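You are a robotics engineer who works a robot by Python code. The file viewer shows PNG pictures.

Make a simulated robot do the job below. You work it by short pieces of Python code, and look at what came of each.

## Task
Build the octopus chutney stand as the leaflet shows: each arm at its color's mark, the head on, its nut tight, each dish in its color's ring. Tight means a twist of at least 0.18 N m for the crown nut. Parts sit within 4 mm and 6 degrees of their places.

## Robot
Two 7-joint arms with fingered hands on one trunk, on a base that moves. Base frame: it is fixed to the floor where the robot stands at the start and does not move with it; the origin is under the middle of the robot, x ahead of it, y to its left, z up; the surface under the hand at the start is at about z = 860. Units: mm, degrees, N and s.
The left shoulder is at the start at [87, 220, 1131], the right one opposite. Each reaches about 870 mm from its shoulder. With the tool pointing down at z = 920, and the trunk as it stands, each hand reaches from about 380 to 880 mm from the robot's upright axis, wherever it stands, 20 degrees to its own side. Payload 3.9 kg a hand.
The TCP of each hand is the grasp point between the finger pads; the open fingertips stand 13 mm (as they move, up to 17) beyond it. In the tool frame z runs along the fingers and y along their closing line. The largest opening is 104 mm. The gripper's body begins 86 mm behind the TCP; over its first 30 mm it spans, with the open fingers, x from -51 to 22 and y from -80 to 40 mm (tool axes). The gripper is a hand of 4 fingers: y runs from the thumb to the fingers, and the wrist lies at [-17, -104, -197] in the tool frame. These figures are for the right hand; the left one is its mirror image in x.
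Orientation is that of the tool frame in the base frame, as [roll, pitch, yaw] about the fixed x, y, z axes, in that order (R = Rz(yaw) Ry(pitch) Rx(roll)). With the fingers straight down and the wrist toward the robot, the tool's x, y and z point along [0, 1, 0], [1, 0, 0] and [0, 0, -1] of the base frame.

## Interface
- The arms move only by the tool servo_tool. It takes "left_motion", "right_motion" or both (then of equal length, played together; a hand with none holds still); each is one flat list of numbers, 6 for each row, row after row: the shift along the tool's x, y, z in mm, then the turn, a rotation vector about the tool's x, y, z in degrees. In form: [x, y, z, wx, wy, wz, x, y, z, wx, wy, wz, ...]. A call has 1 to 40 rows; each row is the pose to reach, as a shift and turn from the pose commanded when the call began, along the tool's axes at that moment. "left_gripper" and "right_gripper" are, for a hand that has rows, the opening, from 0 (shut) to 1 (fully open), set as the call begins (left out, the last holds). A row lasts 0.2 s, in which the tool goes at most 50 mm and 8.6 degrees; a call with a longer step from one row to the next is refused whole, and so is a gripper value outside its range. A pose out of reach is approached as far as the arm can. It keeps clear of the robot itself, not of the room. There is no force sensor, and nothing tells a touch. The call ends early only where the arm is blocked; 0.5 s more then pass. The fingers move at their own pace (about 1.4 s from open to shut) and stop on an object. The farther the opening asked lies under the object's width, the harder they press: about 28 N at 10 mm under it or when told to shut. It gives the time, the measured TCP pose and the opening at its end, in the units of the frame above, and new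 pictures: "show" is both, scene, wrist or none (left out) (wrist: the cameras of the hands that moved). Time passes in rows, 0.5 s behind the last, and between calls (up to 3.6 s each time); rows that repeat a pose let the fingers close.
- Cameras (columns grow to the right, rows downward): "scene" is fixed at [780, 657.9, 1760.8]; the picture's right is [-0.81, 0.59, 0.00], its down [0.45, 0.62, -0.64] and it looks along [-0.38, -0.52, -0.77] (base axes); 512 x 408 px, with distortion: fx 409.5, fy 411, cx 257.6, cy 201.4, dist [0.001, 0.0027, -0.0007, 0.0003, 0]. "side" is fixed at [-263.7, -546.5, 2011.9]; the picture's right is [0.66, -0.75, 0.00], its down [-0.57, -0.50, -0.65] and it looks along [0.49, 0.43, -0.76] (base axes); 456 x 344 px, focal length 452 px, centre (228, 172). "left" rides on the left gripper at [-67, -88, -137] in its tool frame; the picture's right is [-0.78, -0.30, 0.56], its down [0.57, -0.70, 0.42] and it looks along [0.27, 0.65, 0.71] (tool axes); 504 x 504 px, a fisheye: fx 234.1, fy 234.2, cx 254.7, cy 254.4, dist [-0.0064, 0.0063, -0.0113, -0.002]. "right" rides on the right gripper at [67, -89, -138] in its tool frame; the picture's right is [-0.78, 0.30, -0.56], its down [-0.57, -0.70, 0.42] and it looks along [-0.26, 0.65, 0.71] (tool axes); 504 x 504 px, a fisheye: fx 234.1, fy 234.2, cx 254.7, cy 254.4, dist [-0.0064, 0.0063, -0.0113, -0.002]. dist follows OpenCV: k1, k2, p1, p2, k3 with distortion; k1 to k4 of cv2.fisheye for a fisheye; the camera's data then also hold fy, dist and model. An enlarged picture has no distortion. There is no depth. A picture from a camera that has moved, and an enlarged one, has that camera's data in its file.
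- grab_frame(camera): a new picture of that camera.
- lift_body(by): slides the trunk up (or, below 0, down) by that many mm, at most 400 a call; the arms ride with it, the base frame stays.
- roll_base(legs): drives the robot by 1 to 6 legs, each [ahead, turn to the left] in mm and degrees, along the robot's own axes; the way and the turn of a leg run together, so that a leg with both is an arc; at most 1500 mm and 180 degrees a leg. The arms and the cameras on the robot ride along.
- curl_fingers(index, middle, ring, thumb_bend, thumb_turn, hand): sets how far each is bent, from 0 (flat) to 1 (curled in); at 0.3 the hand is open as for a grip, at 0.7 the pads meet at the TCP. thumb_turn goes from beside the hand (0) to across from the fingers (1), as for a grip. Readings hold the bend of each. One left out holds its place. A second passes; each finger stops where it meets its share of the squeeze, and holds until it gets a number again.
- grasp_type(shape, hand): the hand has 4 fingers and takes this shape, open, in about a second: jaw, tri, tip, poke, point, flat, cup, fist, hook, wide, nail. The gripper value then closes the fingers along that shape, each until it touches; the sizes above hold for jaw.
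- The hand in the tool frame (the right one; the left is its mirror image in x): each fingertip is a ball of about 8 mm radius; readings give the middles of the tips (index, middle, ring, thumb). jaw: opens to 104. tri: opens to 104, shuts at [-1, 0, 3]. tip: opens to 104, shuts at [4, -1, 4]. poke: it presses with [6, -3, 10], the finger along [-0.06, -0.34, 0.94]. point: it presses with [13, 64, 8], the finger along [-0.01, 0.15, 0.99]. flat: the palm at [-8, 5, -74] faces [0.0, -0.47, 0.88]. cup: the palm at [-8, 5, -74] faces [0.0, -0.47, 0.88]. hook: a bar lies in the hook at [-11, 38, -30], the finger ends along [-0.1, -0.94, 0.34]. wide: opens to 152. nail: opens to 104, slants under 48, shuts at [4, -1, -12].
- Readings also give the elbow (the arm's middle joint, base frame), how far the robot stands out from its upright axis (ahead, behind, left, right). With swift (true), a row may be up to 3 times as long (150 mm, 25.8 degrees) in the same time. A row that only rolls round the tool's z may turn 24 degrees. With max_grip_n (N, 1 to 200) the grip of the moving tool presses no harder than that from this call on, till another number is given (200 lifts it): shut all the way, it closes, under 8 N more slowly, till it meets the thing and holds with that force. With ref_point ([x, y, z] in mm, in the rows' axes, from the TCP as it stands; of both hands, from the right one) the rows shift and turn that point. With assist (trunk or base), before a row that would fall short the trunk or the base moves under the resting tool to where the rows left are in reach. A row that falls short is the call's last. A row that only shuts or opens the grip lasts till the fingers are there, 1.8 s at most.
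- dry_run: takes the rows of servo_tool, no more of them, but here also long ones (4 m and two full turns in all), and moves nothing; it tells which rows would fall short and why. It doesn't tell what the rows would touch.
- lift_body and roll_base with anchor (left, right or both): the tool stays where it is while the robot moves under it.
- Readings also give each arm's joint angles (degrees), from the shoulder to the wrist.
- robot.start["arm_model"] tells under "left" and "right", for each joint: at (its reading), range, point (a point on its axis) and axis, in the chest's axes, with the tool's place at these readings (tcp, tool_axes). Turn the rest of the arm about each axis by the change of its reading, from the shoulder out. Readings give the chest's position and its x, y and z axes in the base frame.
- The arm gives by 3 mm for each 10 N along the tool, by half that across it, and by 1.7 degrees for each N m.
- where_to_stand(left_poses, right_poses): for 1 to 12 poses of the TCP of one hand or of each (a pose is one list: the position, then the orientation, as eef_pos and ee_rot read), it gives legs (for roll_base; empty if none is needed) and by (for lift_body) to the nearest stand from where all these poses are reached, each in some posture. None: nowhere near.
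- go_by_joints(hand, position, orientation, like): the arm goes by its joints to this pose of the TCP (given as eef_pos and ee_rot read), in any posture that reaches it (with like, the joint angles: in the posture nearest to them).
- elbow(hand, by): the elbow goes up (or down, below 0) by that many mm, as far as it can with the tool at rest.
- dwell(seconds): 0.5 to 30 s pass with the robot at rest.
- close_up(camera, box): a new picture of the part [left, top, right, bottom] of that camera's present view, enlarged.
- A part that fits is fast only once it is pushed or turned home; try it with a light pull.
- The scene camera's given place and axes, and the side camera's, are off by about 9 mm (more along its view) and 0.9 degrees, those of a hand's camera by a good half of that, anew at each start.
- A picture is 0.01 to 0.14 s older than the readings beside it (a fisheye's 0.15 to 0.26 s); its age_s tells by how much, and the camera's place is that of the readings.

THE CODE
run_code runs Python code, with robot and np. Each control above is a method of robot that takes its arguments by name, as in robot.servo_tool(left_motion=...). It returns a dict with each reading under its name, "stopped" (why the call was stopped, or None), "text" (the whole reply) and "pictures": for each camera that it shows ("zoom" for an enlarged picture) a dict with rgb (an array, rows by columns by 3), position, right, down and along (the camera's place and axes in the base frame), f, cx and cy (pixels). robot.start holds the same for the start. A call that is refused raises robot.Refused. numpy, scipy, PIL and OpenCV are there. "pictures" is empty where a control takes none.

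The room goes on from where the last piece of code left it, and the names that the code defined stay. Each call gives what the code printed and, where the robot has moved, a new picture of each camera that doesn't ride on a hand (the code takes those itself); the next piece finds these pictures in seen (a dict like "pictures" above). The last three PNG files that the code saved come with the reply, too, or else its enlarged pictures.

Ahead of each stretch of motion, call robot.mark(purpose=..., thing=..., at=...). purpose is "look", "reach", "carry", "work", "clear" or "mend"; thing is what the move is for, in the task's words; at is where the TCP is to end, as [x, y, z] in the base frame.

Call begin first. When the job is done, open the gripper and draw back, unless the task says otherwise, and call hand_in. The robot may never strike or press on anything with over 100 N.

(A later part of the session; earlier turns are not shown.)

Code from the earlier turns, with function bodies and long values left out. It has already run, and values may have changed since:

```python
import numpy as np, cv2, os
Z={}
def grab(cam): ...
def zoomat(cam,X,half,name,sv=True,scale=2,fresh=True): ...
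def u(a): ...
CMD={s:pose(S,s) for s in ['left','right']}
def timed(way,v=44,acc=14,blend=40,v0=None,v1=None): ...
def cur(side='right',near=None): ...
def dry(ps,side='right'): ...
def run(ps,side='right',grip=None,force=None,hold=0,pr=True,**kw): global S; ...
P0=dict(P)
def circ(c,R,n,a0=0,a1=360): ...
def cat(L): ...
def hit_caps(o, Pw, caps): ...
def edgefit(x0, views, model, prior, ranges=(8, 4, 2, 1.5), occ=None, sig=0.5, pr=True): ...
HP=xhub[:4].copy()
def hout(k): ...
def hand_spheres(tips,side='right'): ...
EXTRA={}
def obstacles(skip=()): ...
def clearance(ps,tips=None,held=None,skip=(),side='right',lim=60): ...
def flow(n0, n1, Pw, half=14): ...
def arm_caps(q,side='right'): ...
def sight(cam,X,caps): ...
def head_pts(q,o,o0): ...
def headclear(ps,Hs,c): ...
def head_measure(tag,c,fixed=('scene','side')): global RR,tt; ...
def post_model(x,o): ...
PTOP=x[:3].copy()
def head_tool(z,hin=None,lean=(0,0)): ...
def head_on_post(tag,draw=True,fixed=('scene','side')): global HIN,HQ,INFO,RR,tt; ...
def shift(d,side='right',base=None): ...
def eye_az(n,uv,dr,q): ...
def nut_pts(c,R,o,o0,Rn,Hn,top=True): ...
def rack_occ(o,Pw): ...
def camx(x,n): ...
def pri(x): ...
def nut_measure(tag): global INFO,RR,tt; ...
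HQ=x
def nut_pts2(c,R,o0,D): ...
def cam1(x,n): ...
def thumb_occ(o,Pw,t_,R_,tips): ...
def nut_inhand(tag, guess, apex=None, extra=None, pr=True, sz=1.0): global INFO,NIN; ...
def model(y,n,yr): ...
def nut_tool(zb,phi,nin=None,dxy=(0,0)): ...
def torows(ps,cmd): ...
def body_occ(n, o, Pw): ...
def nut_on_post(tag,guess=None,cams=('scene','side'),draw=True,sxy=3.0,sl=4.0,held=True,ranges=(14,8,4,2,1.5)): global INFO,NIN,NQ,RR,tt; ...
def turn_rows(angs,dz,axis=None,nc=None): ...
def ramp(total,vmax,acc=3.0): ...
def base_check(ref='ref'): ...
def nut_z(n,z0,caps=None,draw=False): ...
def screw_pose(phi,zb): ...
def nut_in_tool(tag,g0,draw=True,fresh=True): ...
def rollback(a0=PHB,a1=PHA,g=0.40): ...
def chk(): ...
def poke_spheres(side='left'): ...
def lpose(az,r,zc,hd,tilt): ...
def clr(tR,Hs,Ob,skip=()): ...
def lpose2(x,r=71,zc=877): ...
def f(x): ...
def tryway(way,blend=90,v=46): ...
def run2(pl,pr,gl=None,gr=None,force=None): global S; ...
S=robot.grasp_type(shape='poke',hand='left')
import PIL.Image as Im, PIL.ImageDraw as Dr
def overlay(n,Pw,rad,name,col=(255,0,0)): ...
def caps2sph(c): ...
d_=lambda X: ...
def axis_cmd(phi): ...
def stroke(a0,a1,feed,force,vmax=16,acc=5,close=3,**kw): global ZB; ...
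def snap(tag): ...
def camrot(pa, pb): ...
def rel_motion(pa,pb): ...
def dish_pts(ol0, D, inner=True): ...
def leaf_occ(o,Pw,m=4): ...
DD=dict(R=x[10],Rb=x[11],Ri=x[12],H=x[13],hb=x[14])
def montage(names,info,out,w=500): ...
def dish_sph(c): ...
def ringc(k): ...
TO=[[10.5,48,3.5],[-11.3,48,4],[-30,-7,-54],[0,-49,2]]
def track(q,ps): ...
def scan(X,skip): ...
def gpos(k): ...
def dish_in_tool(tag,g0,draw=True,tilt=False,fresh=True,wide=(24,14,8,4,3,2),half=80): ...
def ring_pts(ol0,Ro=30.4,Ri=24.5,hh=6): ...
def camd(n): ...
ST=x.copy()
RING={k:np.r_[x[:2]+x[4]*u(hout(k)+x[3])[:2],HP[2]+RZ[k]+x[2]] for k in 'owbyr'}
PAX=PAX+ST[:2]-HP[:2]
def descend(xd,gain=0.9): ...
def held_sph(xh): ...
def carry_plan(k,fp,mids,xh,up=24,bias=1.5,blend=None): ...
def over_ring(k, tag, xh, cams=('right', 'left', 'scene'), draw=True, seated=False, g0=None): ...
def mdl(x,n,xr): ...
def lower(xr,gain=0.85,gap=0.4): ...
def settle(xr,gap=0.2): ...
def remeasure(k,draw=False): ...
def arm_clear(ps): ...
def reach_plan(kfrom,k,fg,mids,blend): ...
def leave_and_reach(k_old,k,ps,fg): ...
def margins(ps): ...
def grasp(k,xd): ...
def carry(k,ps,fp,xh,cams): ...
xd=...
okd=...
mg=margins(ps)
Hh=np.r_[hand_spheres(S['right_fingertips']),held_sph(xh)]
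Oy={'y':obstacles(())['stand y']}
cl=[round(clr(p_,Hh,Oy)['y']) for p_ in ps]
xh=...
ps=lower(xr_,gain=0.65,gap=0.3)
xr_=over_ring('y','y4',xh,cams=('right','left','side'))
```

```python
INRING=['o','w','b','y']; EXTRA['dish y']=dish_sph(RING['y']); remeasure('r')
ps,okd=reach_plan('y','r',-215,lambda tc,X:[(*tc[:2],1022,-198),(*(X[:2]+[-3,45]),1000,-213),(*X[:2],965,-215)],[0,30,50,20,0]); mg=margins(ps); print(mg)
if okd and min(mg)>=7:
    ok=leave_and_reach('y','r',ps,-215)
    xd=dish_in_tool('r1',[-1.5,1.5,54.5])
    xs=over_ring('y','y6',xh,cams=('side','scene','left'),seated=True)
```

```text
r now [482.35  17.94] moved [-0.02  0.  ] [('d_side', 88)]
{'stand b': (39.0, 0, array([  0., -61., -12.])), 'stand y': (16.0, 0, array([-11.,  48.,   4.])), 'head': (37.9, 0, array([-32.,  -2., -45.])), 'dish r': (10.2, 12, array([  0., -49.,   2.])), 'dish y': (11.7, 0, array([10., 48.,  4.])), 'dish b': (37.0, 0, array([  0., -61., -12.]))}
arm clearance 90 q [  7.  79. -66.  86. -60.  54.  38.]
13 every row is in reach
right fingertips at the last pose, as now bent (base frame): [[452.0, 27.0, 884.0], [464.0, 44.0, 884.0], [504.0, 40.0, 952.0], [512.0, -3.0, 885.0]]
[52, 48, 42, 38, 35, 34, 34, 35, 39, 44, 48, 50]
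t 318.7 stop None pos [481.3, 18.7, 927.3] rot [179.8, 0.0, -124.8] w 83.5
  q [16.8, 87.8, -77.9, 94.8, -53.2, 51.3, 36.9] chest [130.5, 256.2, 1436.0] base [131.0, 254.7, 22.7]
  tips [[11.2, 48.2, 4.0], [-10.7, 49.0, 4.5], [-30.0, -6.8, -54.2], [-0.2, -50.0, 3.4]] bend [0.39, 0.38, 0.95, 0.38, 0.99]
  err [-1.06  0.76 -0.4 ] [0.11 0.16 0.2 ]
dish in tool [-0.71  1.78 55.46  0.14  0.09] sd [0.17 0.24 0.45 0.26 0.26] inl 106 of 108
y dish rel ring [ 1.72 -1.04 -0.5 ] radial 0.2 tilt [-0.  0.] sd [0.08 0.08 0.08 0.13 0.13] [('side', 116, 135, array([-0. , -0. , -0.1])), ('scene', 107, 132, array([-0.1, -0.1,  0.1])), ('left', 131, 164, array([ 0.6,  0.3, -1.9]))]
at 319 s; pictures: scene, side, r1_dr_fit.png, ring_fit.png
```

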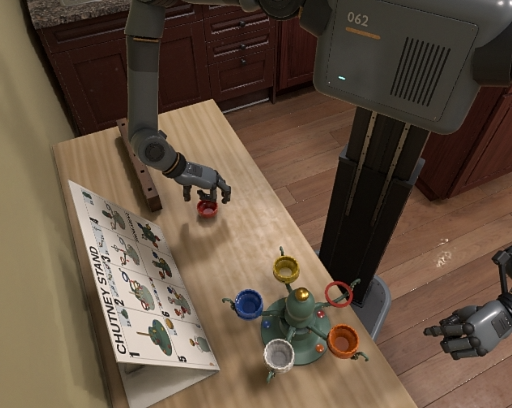

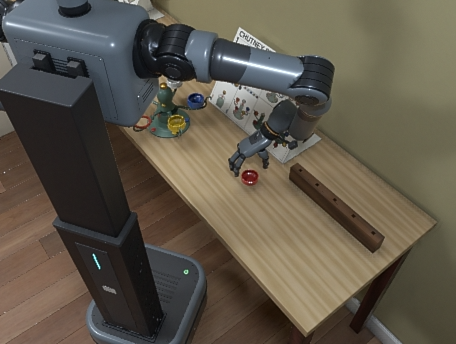

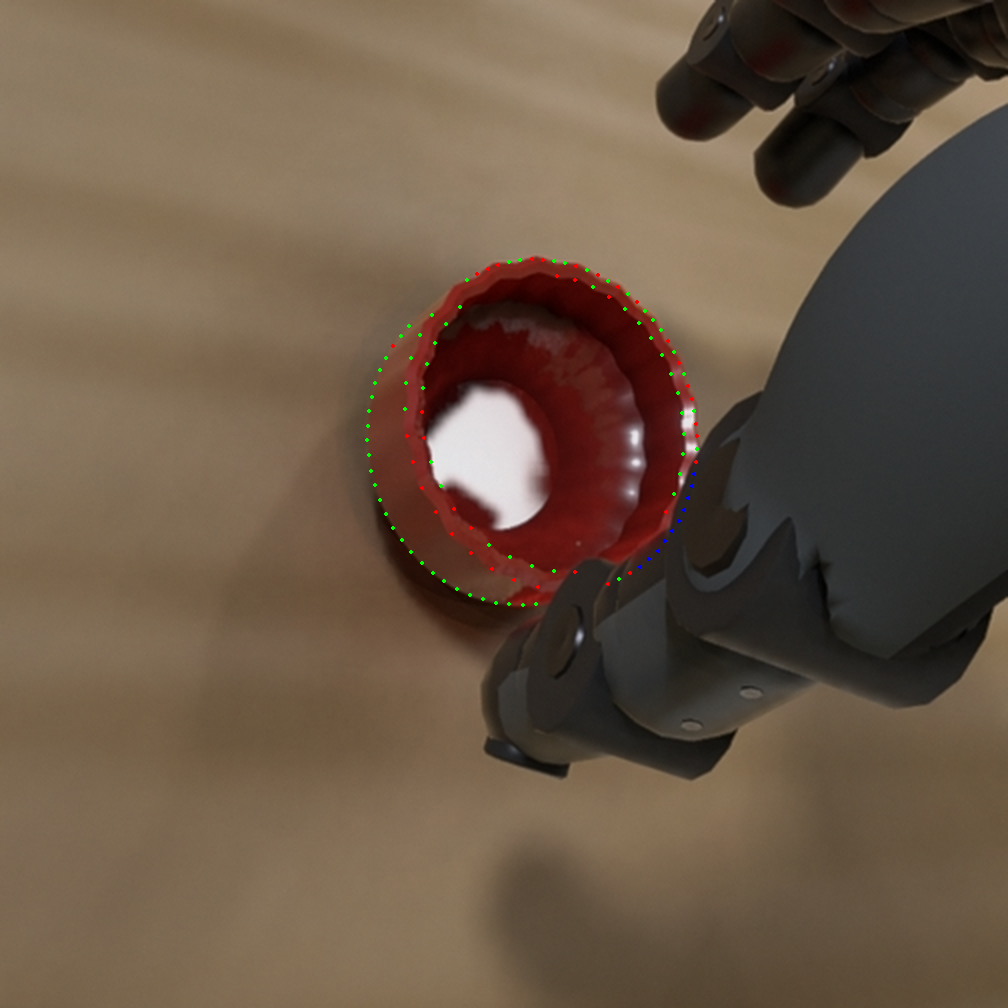

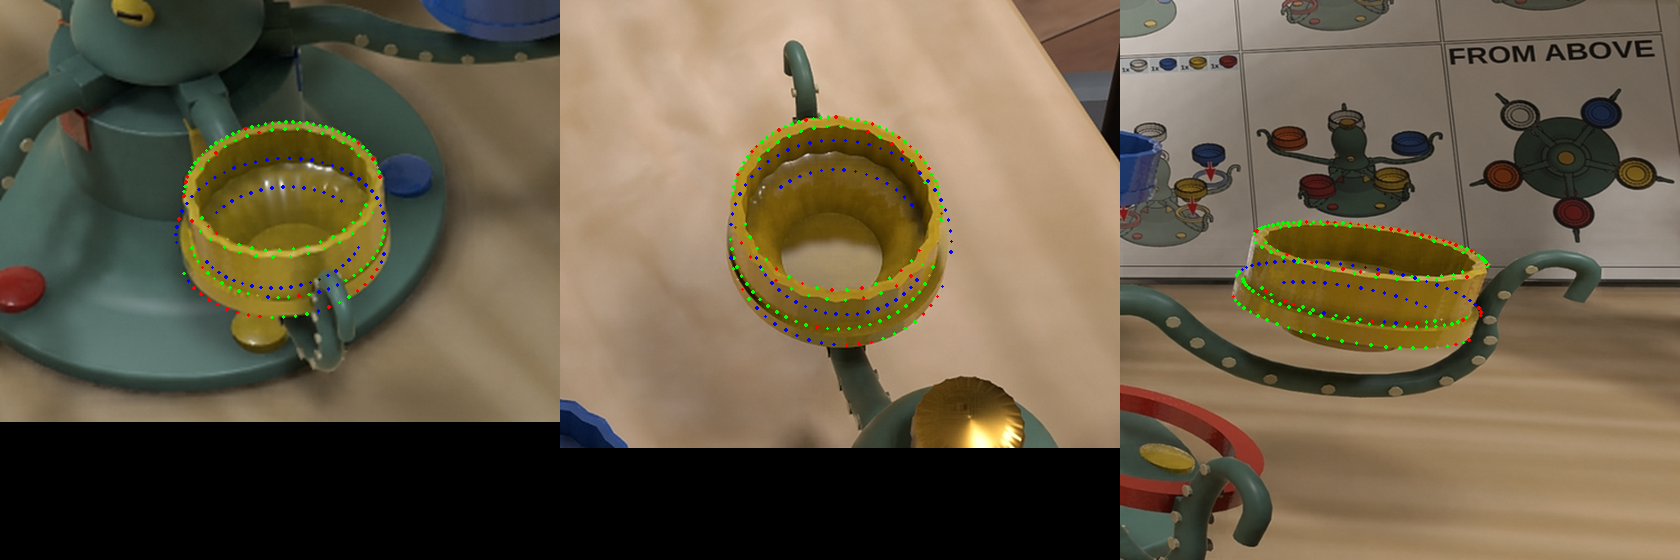

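```python
def ring_refit(cams=('scene','side'),draw=True):
    views=[]
    for cam in cams: zoomat(cam,HP[:3]+[0,0,10],75 if cam=='scene' else 34,'s2_'+cam,sv=False); views.append('s2_'+cam)
    ac=arm_caps(np.array(S['right_joint angles'])); KS='owbyr'; TG={}
    def model(x,n,xr):
        oR=camd(n); L=[]; tg=[]
        for i,k in enumerate(KS):
            if 'side' in n and k in 'o': continue
            c=RING[k]+np.r_[x[5*i:5*i+2],x[25]]; ol=oR[0]-RING[k]; az=np.degrees(np.arctan2(ol[1],ol[0]))
            if k in INRING:
                P_,T_=cat([circ([0,0,-6],30.4,30,az-75,az+80)]); L.append((P_+c,T_)); P_,T_=dish_pts(ol,DD); L.append((P_+c+x[5*i+2:5*i+5],T_))
            else: P_,T_=ring_pts(ol); L.append((P_+c,T_))
        return (oR,)+cat(L)
    x,sd,info=edgefit(np.zeros(26),views,model,lambda x:x/np.r_[np.tile([2,2,2,2,0.5],5),0.3],(4,3,2,1.5,1.5),lambda x,n,o,Pw:hit_caps(o,Pw,ac+[(HQ[:3],HQ[:3]+[0,0,70],31),(HQ[:3]+[0,0,90],HQ[:3]+[0,0,92],15)]),sig=0.5)
    for i,k in enumerate(KS): print(k,'ring moved',x[5*i:5*i+2],'tang %.2f'%(x[5*i:5*i+2]@u(hout(k)+90)[:2]),'dish in ring',x[5*i+2:5*i+5],'sd',sd[5*i:5*i+5])
    print('dz',x[25])
    if draw: montage(views,info,'st_fit',w=950)
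    return x
x=ring_refit()
print('dots scene',flow('st_scene','s2_scene',[P0['dot'+k] for k in 'orb'])); print('dots side',flow('st_side','s2_side',[P0['dot'+k] for k in 'rb']))
```

```text
s2_scene n 663 med|e| 0.24 inl 583
   s2_side n 360 med|e| 0.26 inl 311
o ring moved [-0.11  0.08] tang 0.09 dish in ring [-0.34 -0.41 -0.07] sd [0.12 0.13 0.22 0.17 0.46]
w ring moved [0.25 0.08] tang -0.05 dish in ring [ 0.84 -0.11  0.03] sd [0.11 0.09 0.14 0.13 0.29]
b ring moved [-0.06  0.3 ] tang 0.18 dish in ring [-0.83 -0.64 -0.07] sd [0.11 0.09 0.12 0.1  0.08]
y ring moved [ 1.03 -0.29] tang 1.05 dish in ring [ 0.69 -0.75 -0.14] sd [0.1  0.09 0.11 0.11 0.08]
r ring moved [-0.18  0.01] tang 0.01 dish in ring [0. 0. 0.] sd [0.06 0.06 2.   2.   0.5 ]
dz -0.17177592038363654
dots scene [(0.91, [-0.09, -0.25]), (0.99, [0.02, -0.0]), (0.96, [0.01, 0.01])]
dots side [(0.98, [-0.08, -0.03]), (0.5, [2.36, -0.77])]
at 319 s; pictures: st_fit.png
```

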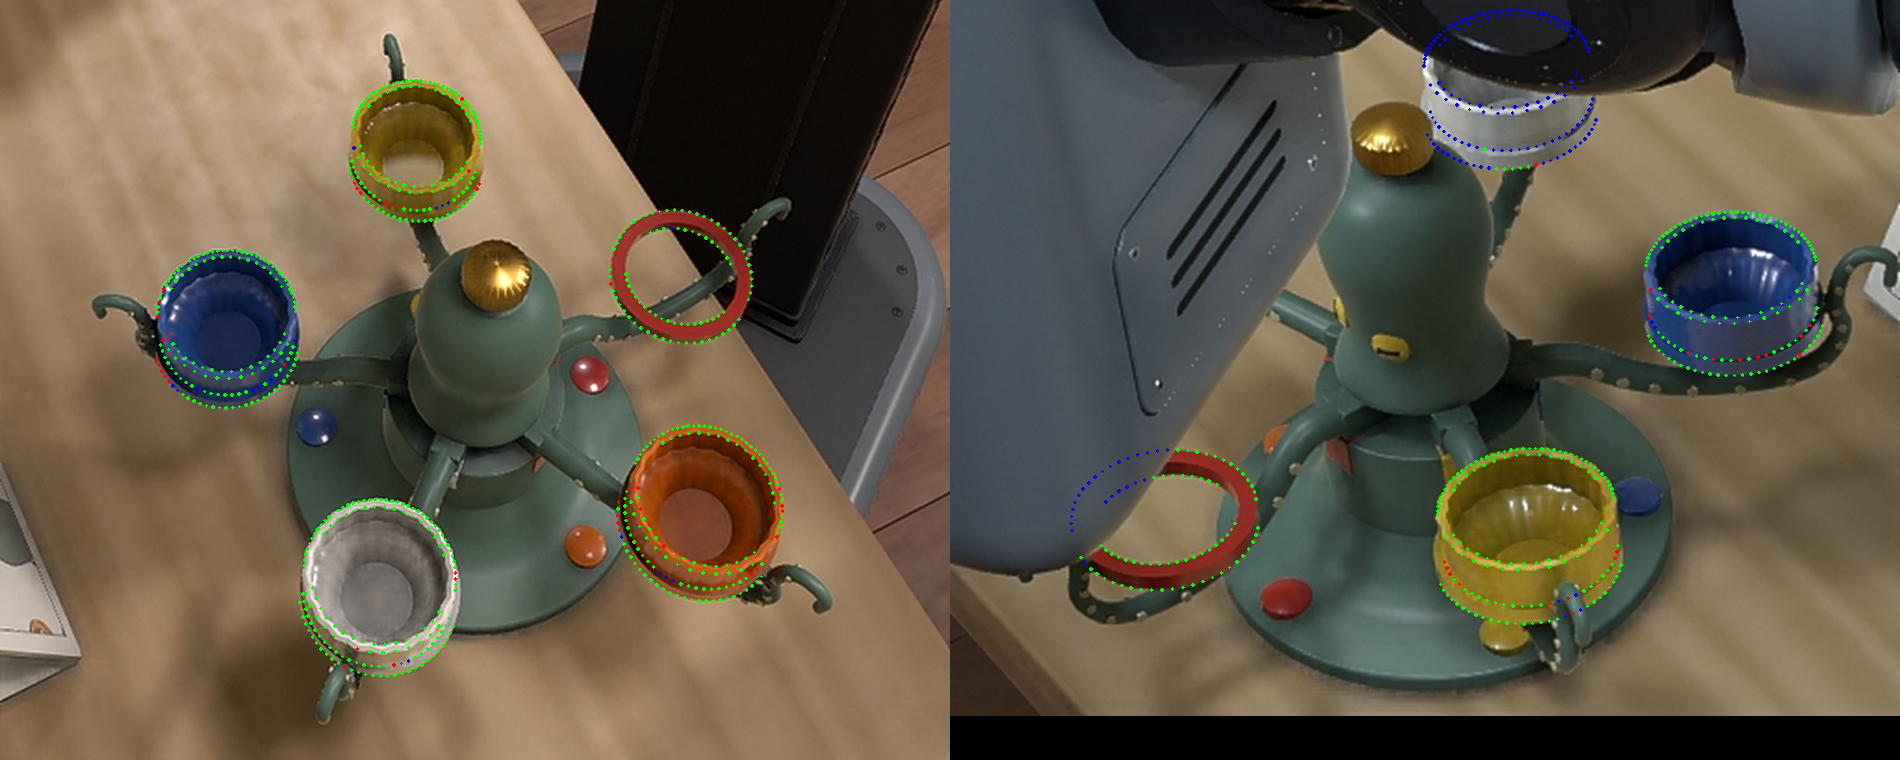

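```python
RING0={k:v.copy() for k,v in RING.items()}; RING['y']=RING['y']+[1.1,-0.3,0]; RING['r']=RING['r']+[-0.2,0,-0.15]
xh=grasp('r',xd)
ps,okd=carry_plan('r',-248,lambda tc,T:[(*tc[:2],965,-216),(405,260,1025,-240),(*T[:2],1015,-248)],xh,bias=0.5,blend=[0,60,80,30,0]); mg=margins(ps); print(mg)
Hh=np.r_[hand_spheres(S['right_fingertips']),held_sph(xh)]; Oy={k:v for k,v in obstacles(()).items() if k in('stand y','stand r','dish y','head','dish o')}; cl=[round(min(v for k,v in clr(p_,Hh,Oy).items() if k!='table')) for p_ in ps]; print(cl)
if okd and min(mg)>=7 and min(cl)>=9 and 44<S['right_gripper_width']<54 and np.abs(xh[3:]).max()<3:
    ok,xh,xr_=carry('r',ps,-248,xh,('right','left','scene'))
```

```text
t 322.5 stop None pos [482.6, 16.6, 887.1] rot [179.9, 0.0, -124.8] w 48.9
  q [16.2, 80.6, -78.8, 86.7, -53.6, 50.7, 34.7] chest [130.6, 256.2, 1436.0] base [131.0, 254.7, 22.7]
  tips [[9.7, 29.5, 4.3], [-10.9, 29.0, 4.8], [-30.2, -7.1, -59.4], [0.0, -37.8, 3.7]] bend [0.54, 0.54, 0.99, 0.49, 1.0]
  err [ 0.96 -1.53  1.56] [0.06 0.08 0.2 ]
dish in tool [ 0.07 -1.5  11.66 -0.06 -0.35] sd [0.24 0.66 0.85 0.63 0.56] inl 73 of 73
{'stand y': (24.1, 7, array([-14.,  -2.,  22.])), 'stand r': (11.3, 13, array([21., 10.,  8.])), 'head': (41.6, 13, array([-31.,  -8., -49.])), 'dish y': (32.9, 8, array([-12.,  -9.,  22.]))}
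16 every row is in reach
right fingertips at the last pose, as now bent (base frame): [[373.0, 458.0, 945.0], [392.0, 466.0, 945.0], [423.0, 440.0, 1009.0], [407.0, 400.0, 946.0]]
[55, 51, 45, 37, 32, 27, 24, 21, 21, 23, 27, 31, 35, 34, 35]
[207, 208, 199, 169, 128, 90, 60, 39, 24, 33, 37, 48, 29, 16, 11]
t 325.9 stop None pos [392.7, 435.2, 972.4] rot [180.0, 0.0, -157.9] w 47.7
  q [44.3, 40.4, -81.1, 102.3, -114.3, 36.4, 157.1] chest [129.6, 255.9, 1435.3] base [131.0, 254.7, 22.6]
  tips [[9.7, 29.5, 4.3], [-10.9, 29.0, 4.8], [-29.8, -5.7, -64.4], [0.0, -37.8, 3.7]] bend [0.54, 0.54, 1.0, 0.49, 1.0]
  err [-0.05  0.06 -0.37] [0.  0.  0.1]
dish in tool [ 0.16 -2.27 11.7   0.7   1.13] sd [0.24 0.68 0.89 0.63 0.58] inl 70 of 71
r dish rel ring [ 0.12 -3.53 29.92] radial -0.5 tilt [-0.8  0.6] sd [0.09 0.09 0.1  0.16 0.17] [('right', 95, 109, array([-0.8, -2.7,  5.9])), ('left', 124, 130, array([-0. ,  0.8, -1.5])), ('scene', 62, 70, array([-0.2, -0.1,  0.1]))]
at 326 s; pictures: scene, side, r2_dr_fit.png, ring_fit.png
```

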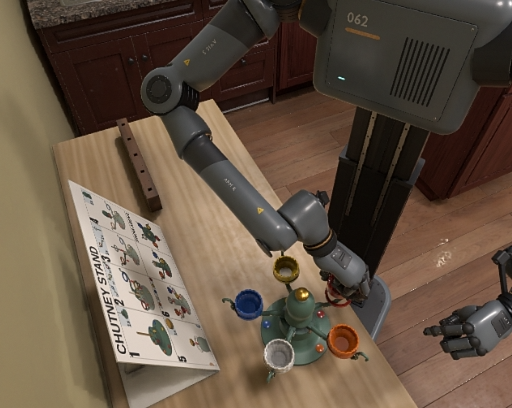

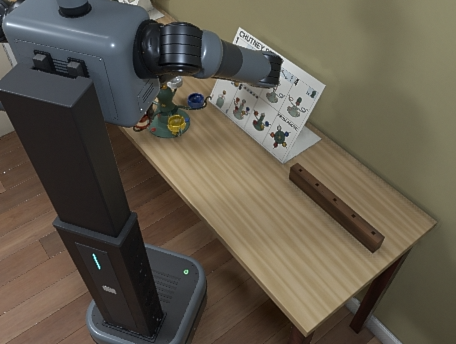

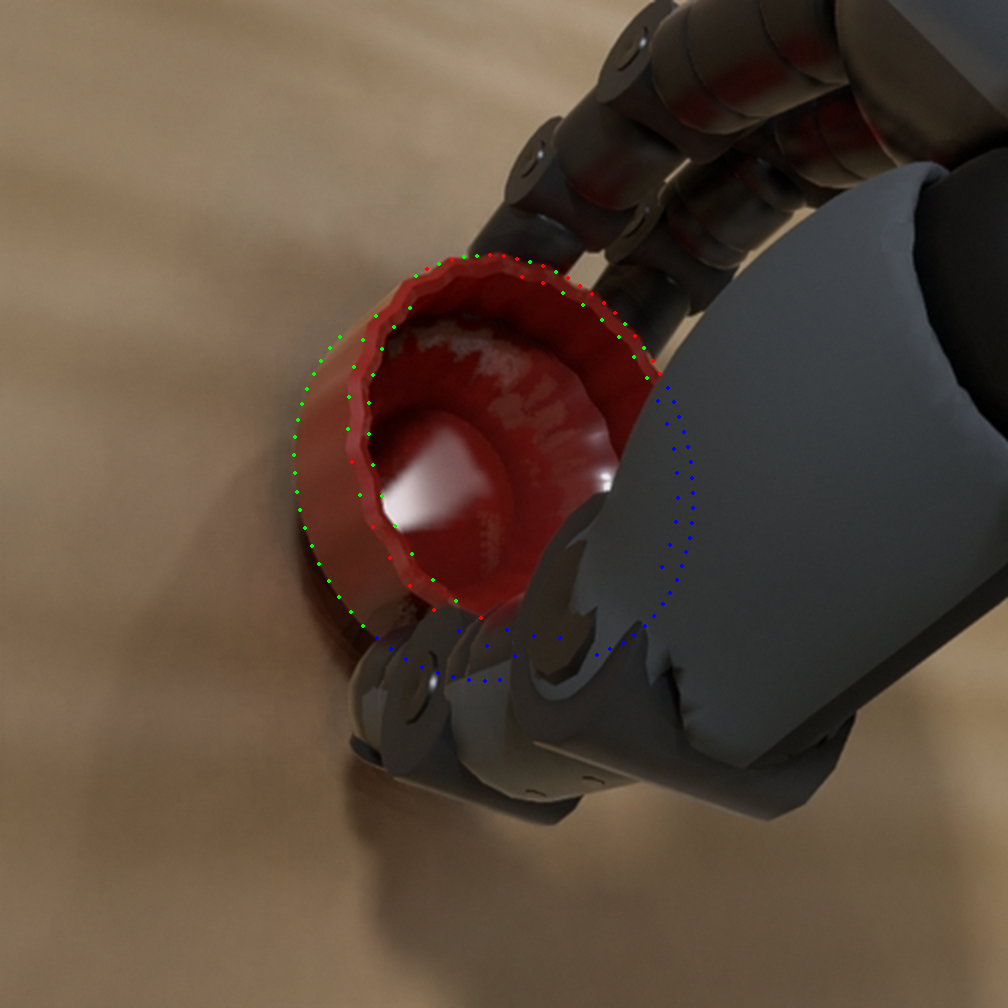

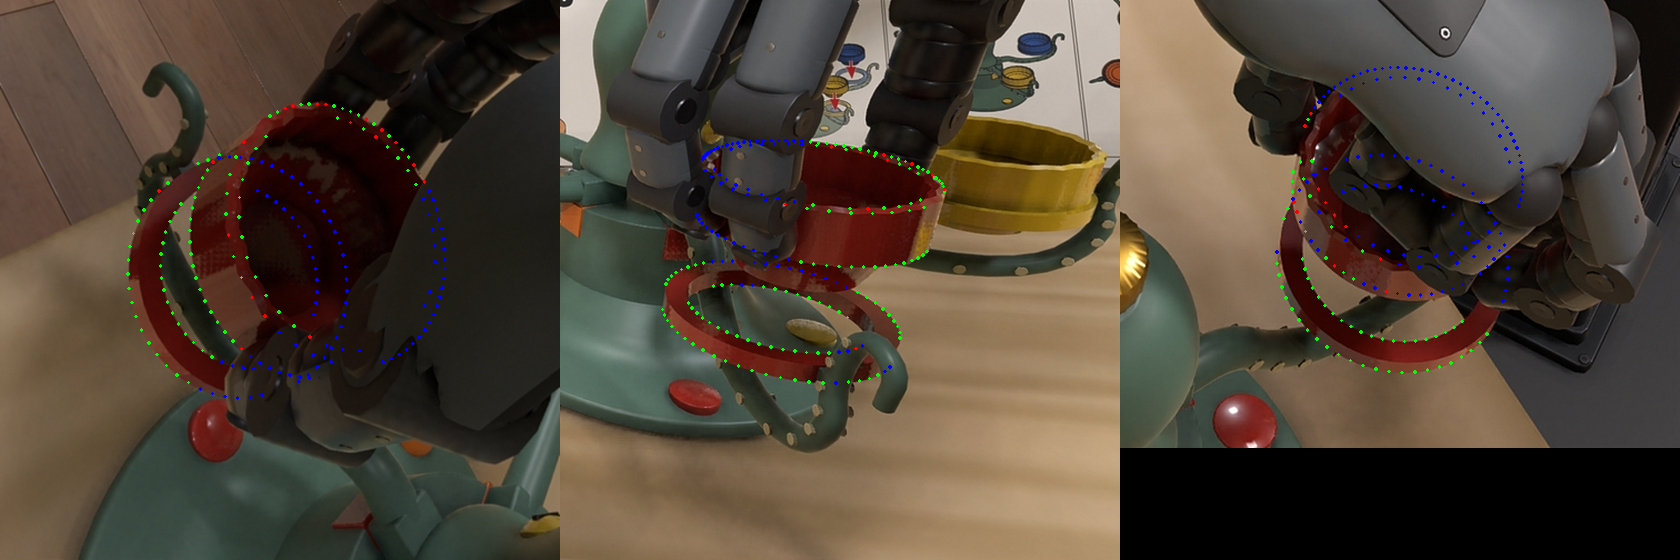

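```python
ps=lower(xr_,gain=0.65,gap=1.6); robot.mark(purpose='carry',thing='red dish',at=[float(v) for v in ps[-1][0]])
ok=run(ps); xr_=over_ring('r','r4',xh,cams=('right','left','scene'))
```

```text
t 327.1 stop None pos [393.8, 438.3, 946.7] rot [179.8, 0.1, -157.8] w 47.7
  q [42.5, 37.9, -82.1, 97.2, -113.7, 34.0, 153.6] chest [129.1, 256.4, 1435.6] base [131.0, 254.7, 22.6]
  tips [[9.7, 29.5, 4.3], [-11.3, 27.6, 3.8], [-29.8, -5.7, -64.4], [0.0, -37.8, 3.7]] bend [0.54, 0.54, 1.0, 0.49, 1.0]
  err [1.13 0.86 2.25] [ 0.22 -0.02  0.2 ]
r dish rel ring [-0.49  0.31 -0.62] radial 0.5 tilt [-0.5 -0. ] sd [0.1  0.1  0.14 0.18 0.18] [('right', 78, 86, array([-1.3, -1.3,  3.6])), ('left', 62, 72, array([ 3.2, -2.1, -3.8])), ('scene', 46, 52, array([-0.2, -0.1,  0.1]))]
at 327 s; pictures: scene, side, ring_fit.png
```

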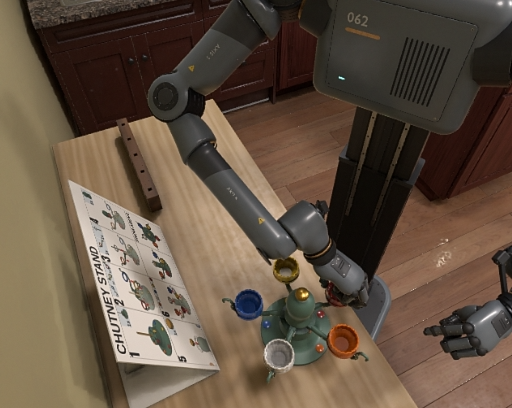

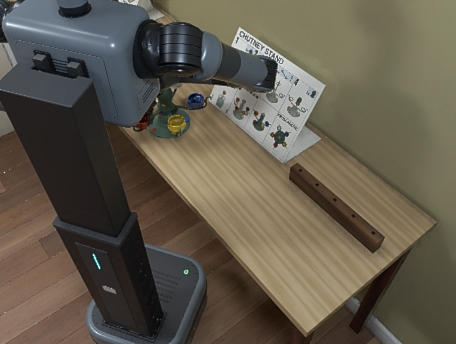

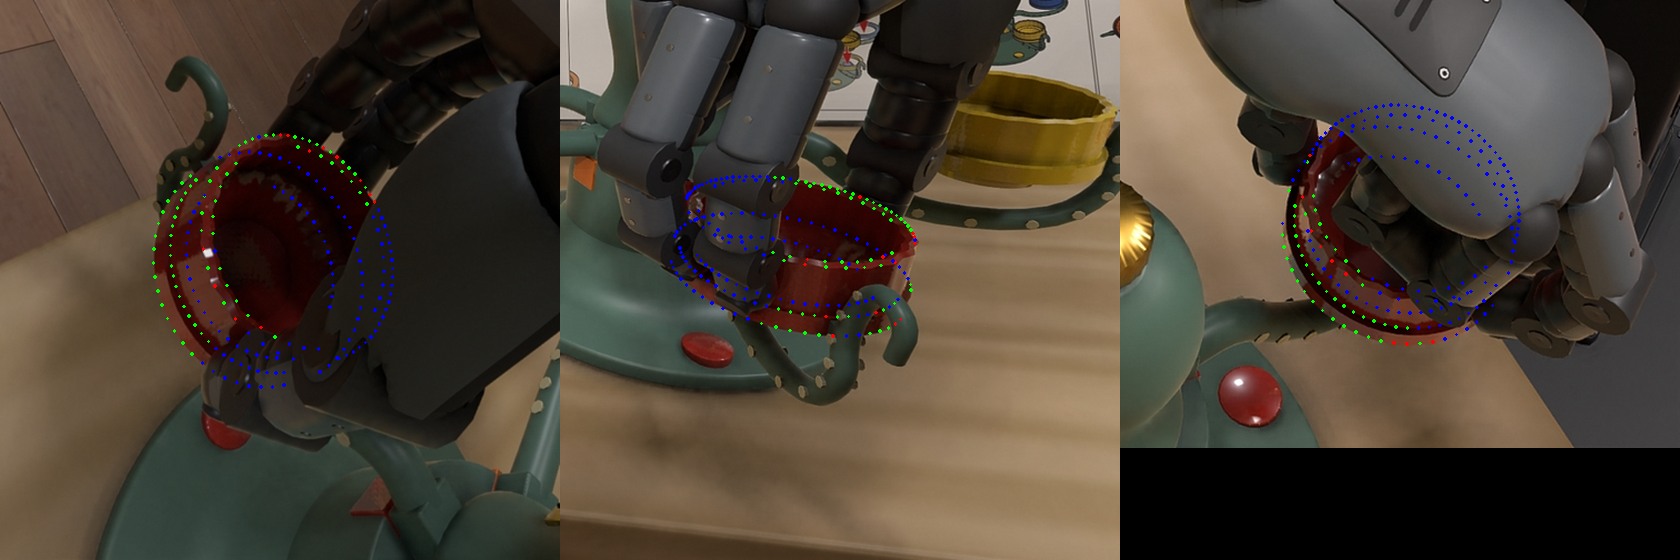

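```python
INRING=['o','w','b','y','r']; EXTRA['dish r']=dish_sph(RING['r'])
tc,fc,_=cur(near=-248); END=np.array([430,140,1070.])
ps=timed([(tc,fc),(np.r_[tc[:2],1045],fc),(END,-215)],v=44,acc=12,blend=[0,45,0]); clearance(ps,tips=TO,lim=45); print(margins(ps)); r=dry(ps)
if 'every row' in r['text']:
    robot.mark(purpose='clear',thing='red dish',at=[float(v) for v in END])
    ok=run([CMD['right']],grip=0.78,force=200,pr=False) and run(ps)
    RING={k:v.copy() for k,v in RING0.items()}; x=ring_refit()
    zoomat('left',HP[:3]+[0,0,25],95,'fin_left')
```

```text
{'stand y': (29.5, 0, array([  0., -61., -12.])), 'stand r': (11.8, 0, array([  0., -49.,   2.])), 'stand o': (44.9, 0, array([-33.,  17., -33.])), 'head': (39.2, 0, array([-31.,  -8., -49.])), 'dish r': (7.3, 0, array([  0., -49.,   2.])), 'dish y': (27.6, 0, array([  0., -61., -12.]))}
[34, 36, 34, 30, 26, 23, 21, 19, 18, 18, 18, 18]
12 every row is in reach
right fingertips at the last pose, as now bent (base frame): [[401.0, 149.0, 1066.0], [413.0, 165.0, 1066.0], [451.0, 162.0, 1134.0], [461.0, 118.0, 1067.0]]
t 331.7 stop None pos [427.7, 138.6, 1069.9] rot [-179.8, 0.3, -125.1] w 82.2
  q [30.1, 100.7, -75.8, 128.6, -63.1, 49.3, 69.3] chest [129.4, 257.1, 1434.4] base [131.0, 254.7, 22.7]
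  tips [[11.0, 47.5, 4.1], [-11.5, 48.3, 3.5], [-29.8, -7.2, -53.8], [-0.2, -50.0, 3.2]] bend [0.39, 0.39, 0.95, 0.38, 0.99]
  err [-2.3 -1.4 -0.1] [ 0.13 -0.34 -0.1 ]
   s2_scene n 711 med|e| 0.26 inl 614
   s2_side n 351 med|e| 0.29 inl 293
o ring moved [-0.19  0.19] tang 0.15 dish in ring [-0.26 -0.51 -0.05] sd [0.12 0.13 0.22 0.17 0.46]
w ring moved [0.19 0.15] tang 0.04 dish in ring [ 0.92 -0.15  0.11] sd [0.11 0.08 0.12 0.1  0.13]
b ring moved [-0.09  0.18] tang 0.07 dish in ring [-0.73 -0.62 -0.11] sd [0.12 0.11 0.13 0.13 0.09]
y ring moved [ 1.05 -0.29] tang 1.07 dish in ring [ 0.67 -0.72 -0.17] sd [0.1  0.09 0.11 0.11 0.09]
r ring moved [-0.15  0.06] tang -0.04 dish in ring [-0.6   0.23 -0.36] sd [0.09 0.09 0.11 0.11 0.1 ]
dz -0.17420928894841572
at 332 s; pictures: scene, side, st_fit.png, fin_left.png
```

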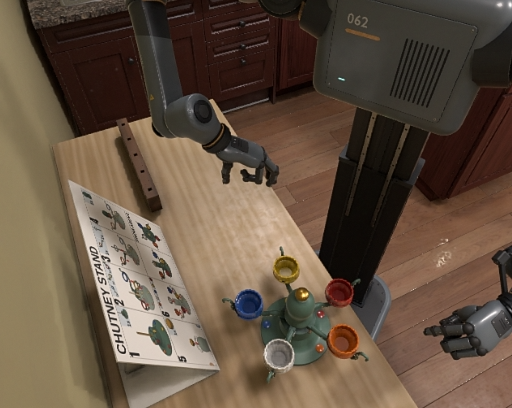

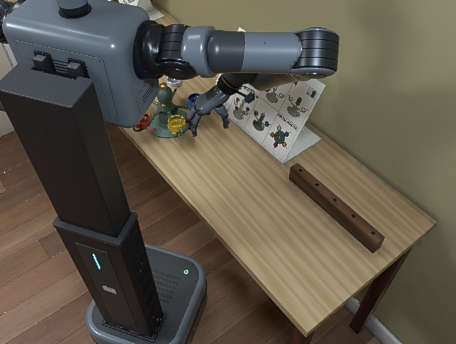

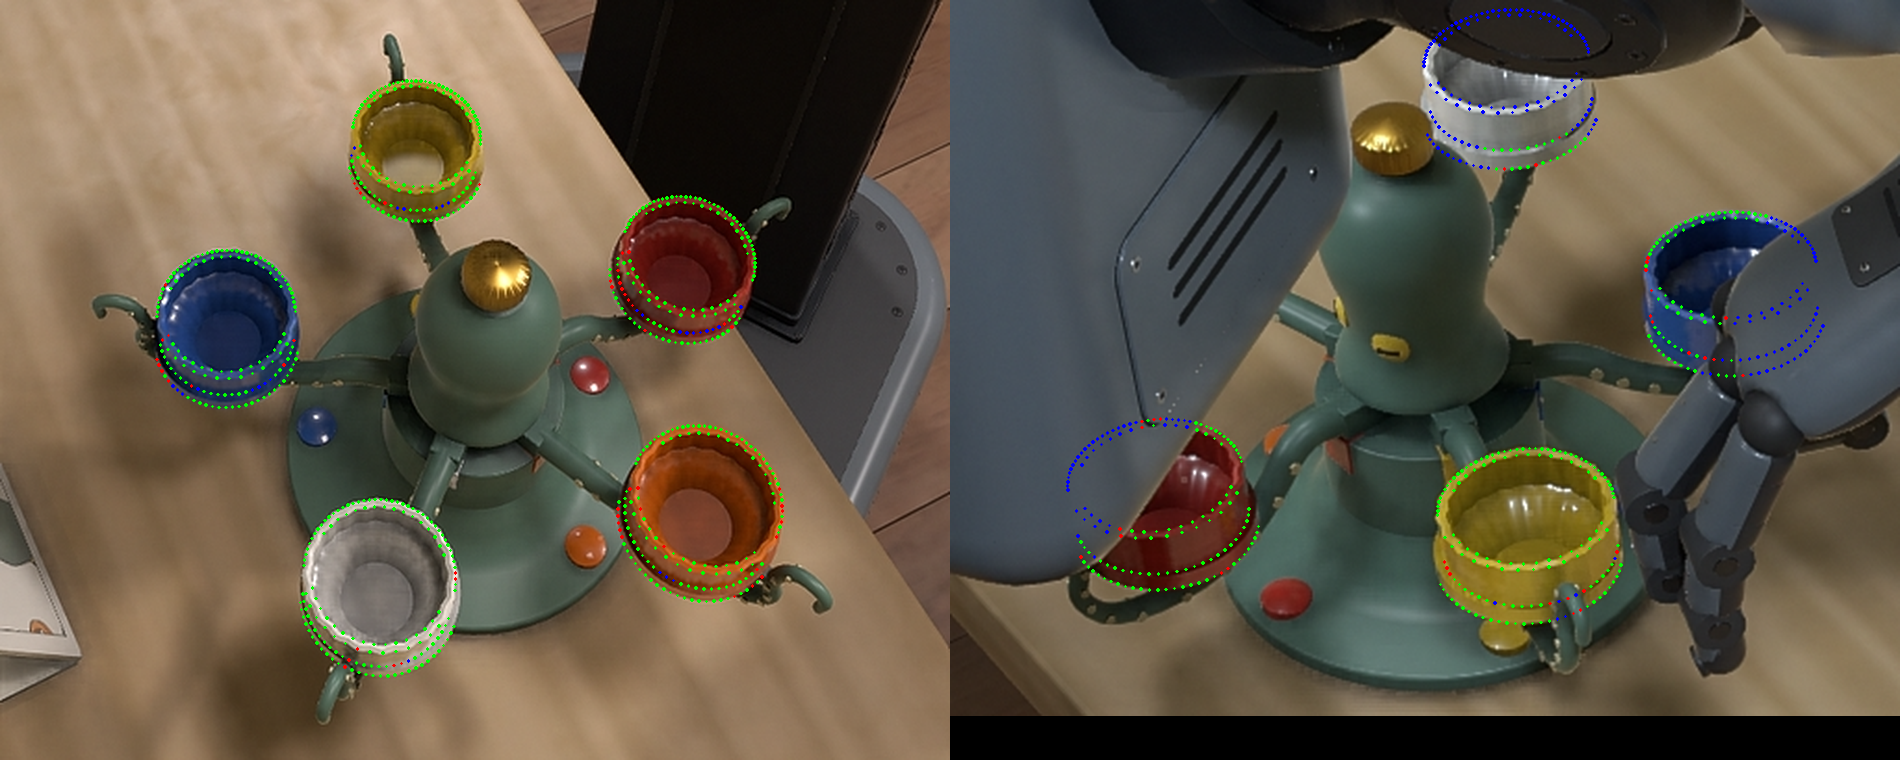

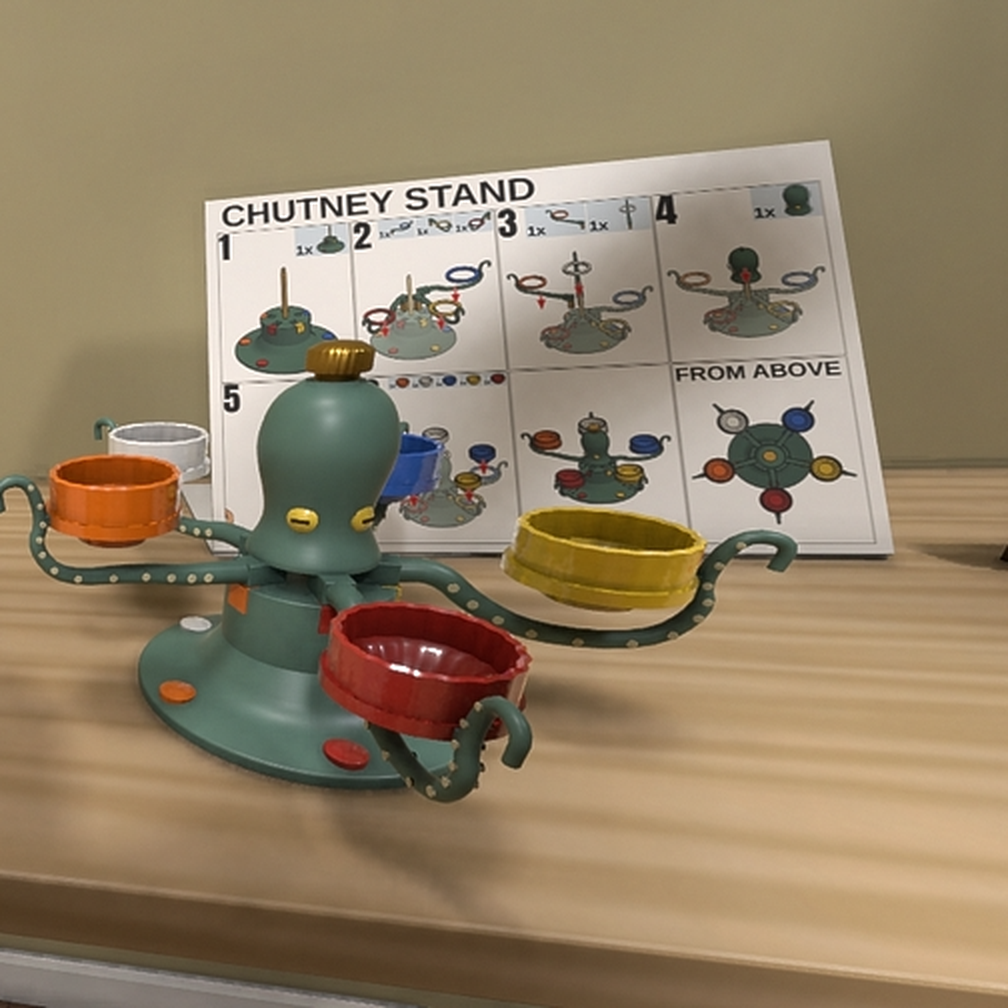

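```python
robot.mark(purpose='clear',thing='octopus chutney stand',at=[float(v) for v in CMD['left'][0]])
S=robot.grasp_type(shape='jaw',hand='left'); print(S['left_gripper_width'],S['right_gripper_width'],S['stopped'])
zoomat('side',np.r_[PAX,1040],12,'n_side',sv=False); print('nut',nut_z('n_side',PTOP[2]-3.8))
zoomat('side',HQ[:3]+[0,0,35],14,'eye4',sv=False)
print('eye flow',flow('eye0','eye4',[HQ[:3]+[0,0,22]+24*u(-151)],half=8),'base flow',ST)
a,b=Z['eye0']['rgb'],Z['eye4']['rgb']; Im.fromarray(np.hstack([a,b])).resize((1500,int(1500*a.shape[0]/a.shape[1]/2)),Im.LANCZOS).save('eyes.png')
zoomat('left',np.r_[PAX,1030],20,'fin_nut')
s0=robot.start['pictures']['side']['rgb']; s1=grab('side')['rgb']; c0=robot.start['pictures']['scene']['rgb']; c1=grab('scene')['rgb']
Im.fromarray(np.vstack([np.hstack([cv2.resize(s0,(684,516)),cv2.resize(s1,(684,516))]),np.hstack([cv2.resize(c0,(684,545)),cv2.resize(c1,(684,545))])])).save('before_after.png')
```

```text
94.0 82.2 None
nut (np.float64(-3.68), np.float64(-0.26), 80)
eye flow [(0.98, [-1.14, 0.34])] base flow [498.4  420.8    0.31  -0.67 106.25]
at 333 s; pictures: scene, side, eyes.png, fin_nut.png, before_after.png
```

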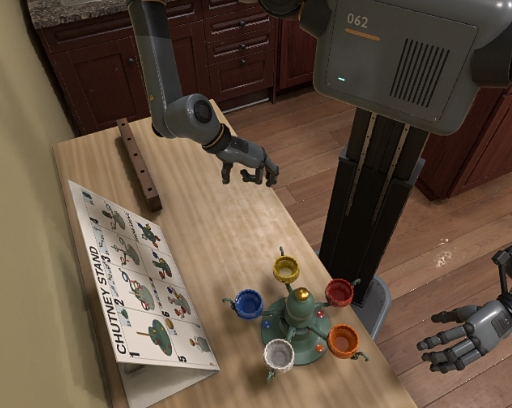

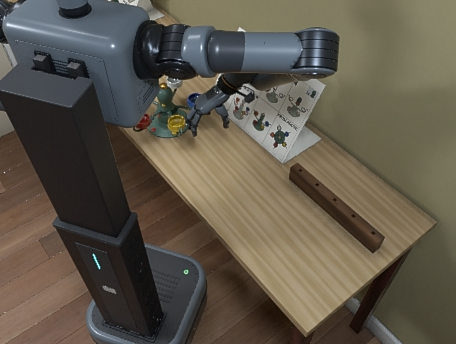

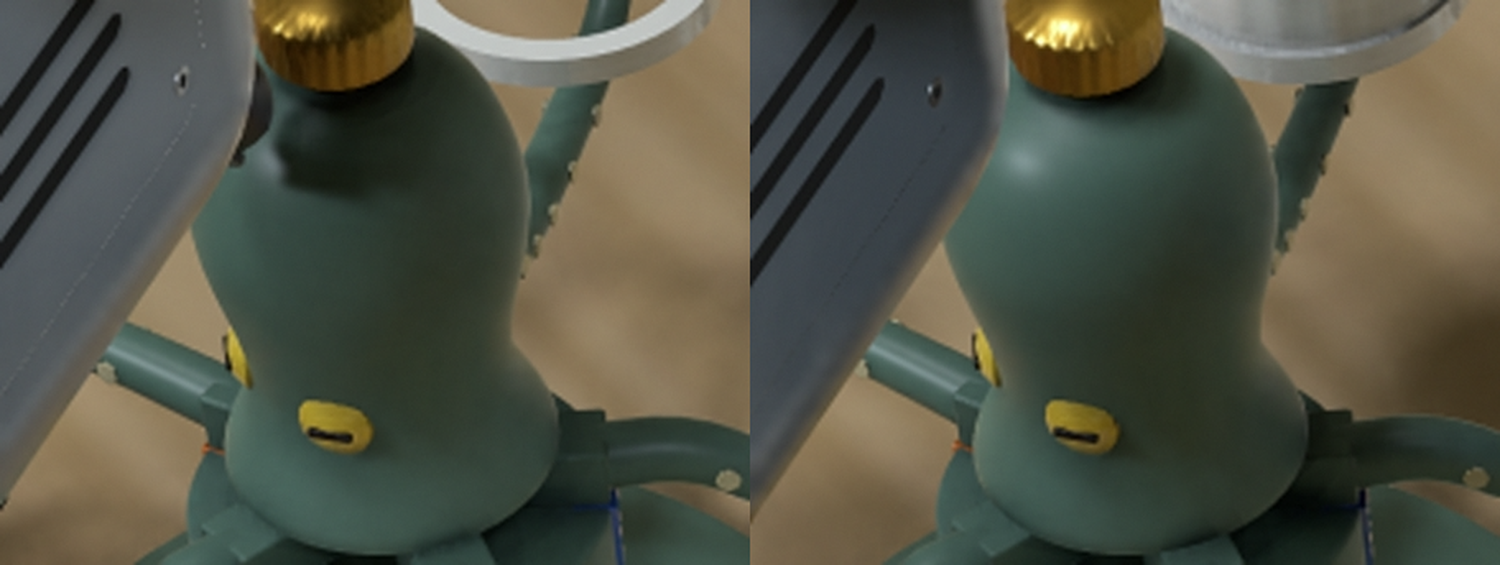

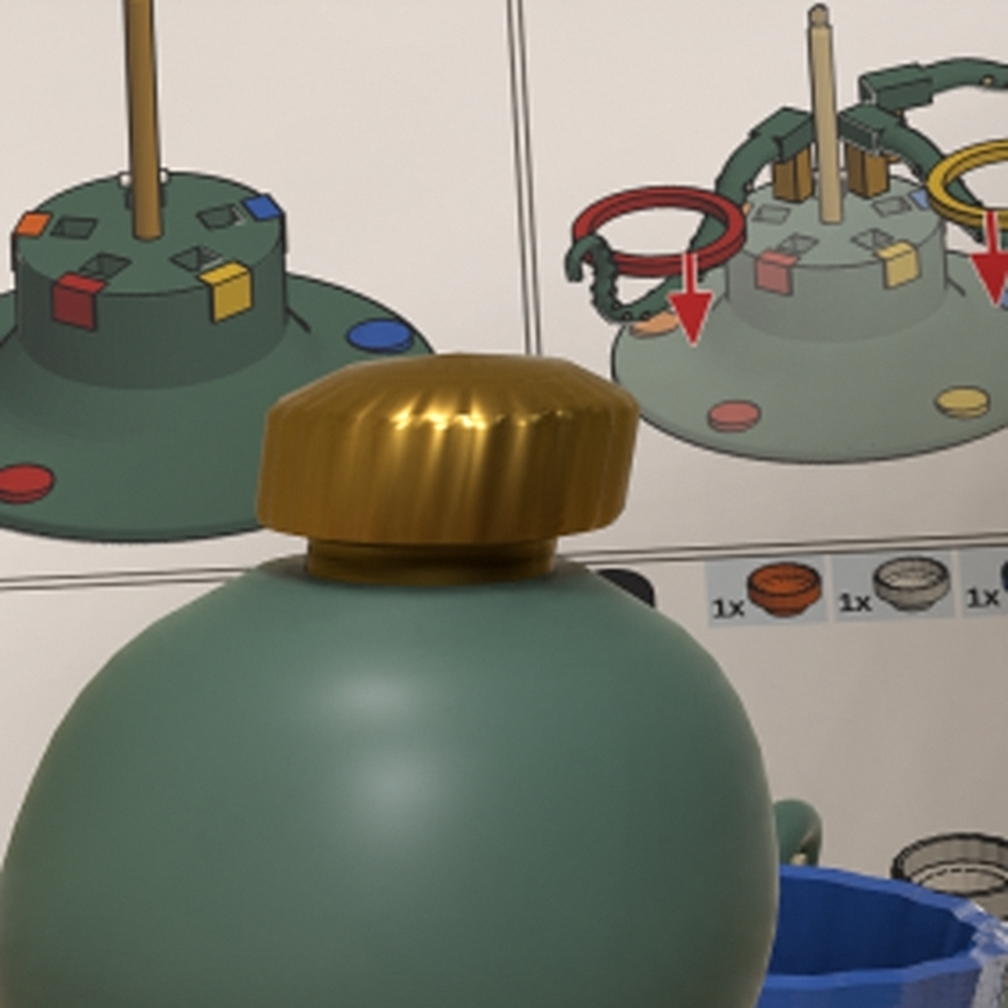

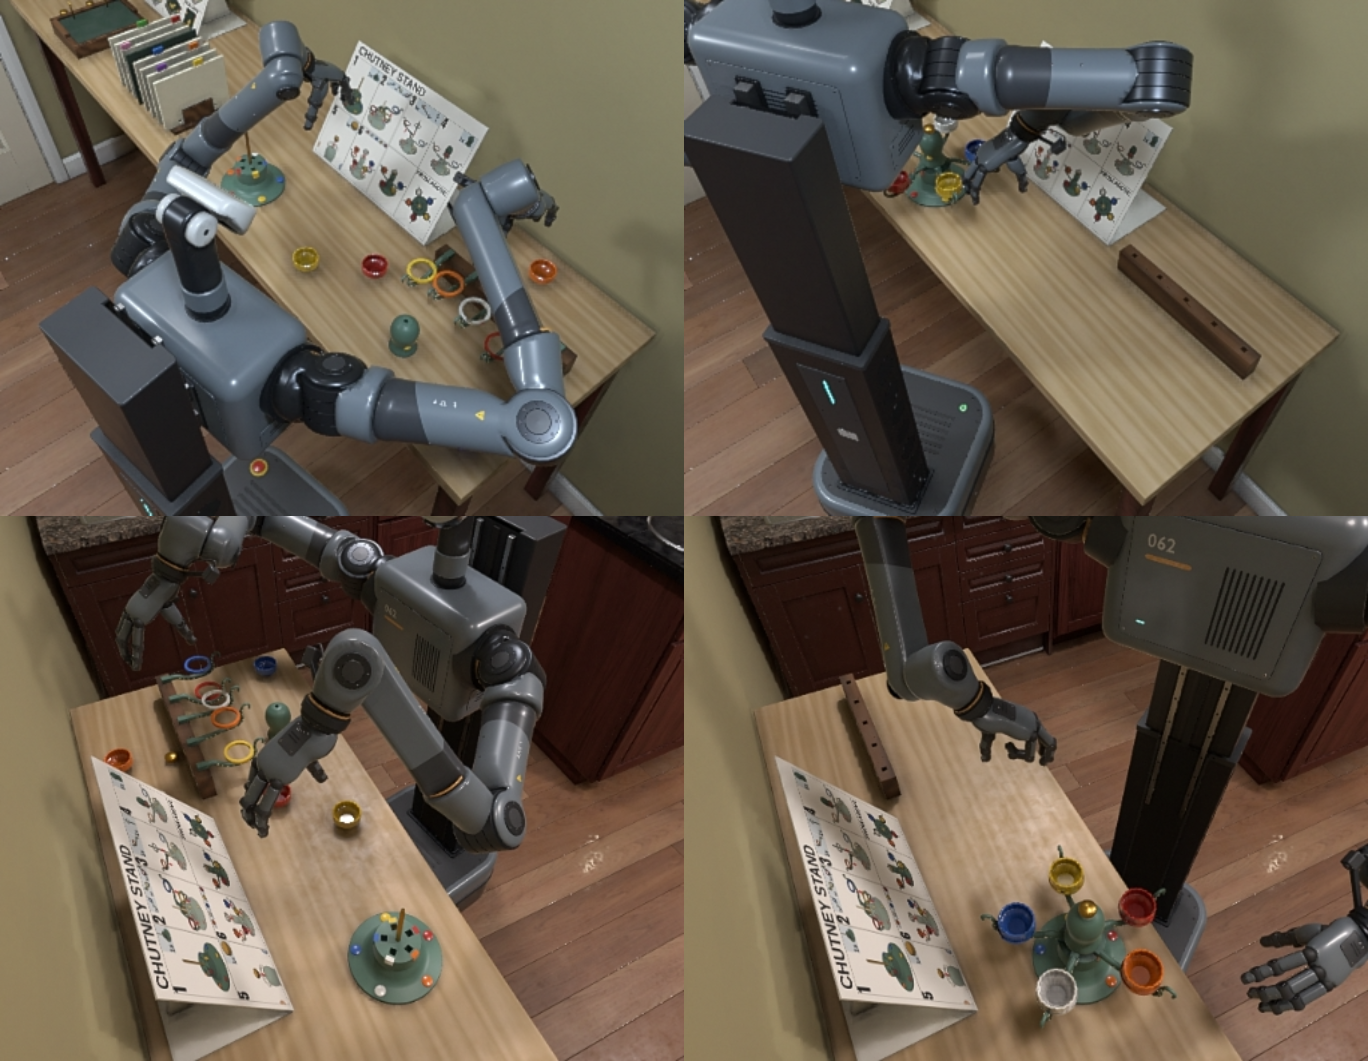

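Request:
hand_in()

```text
Handed in.
```

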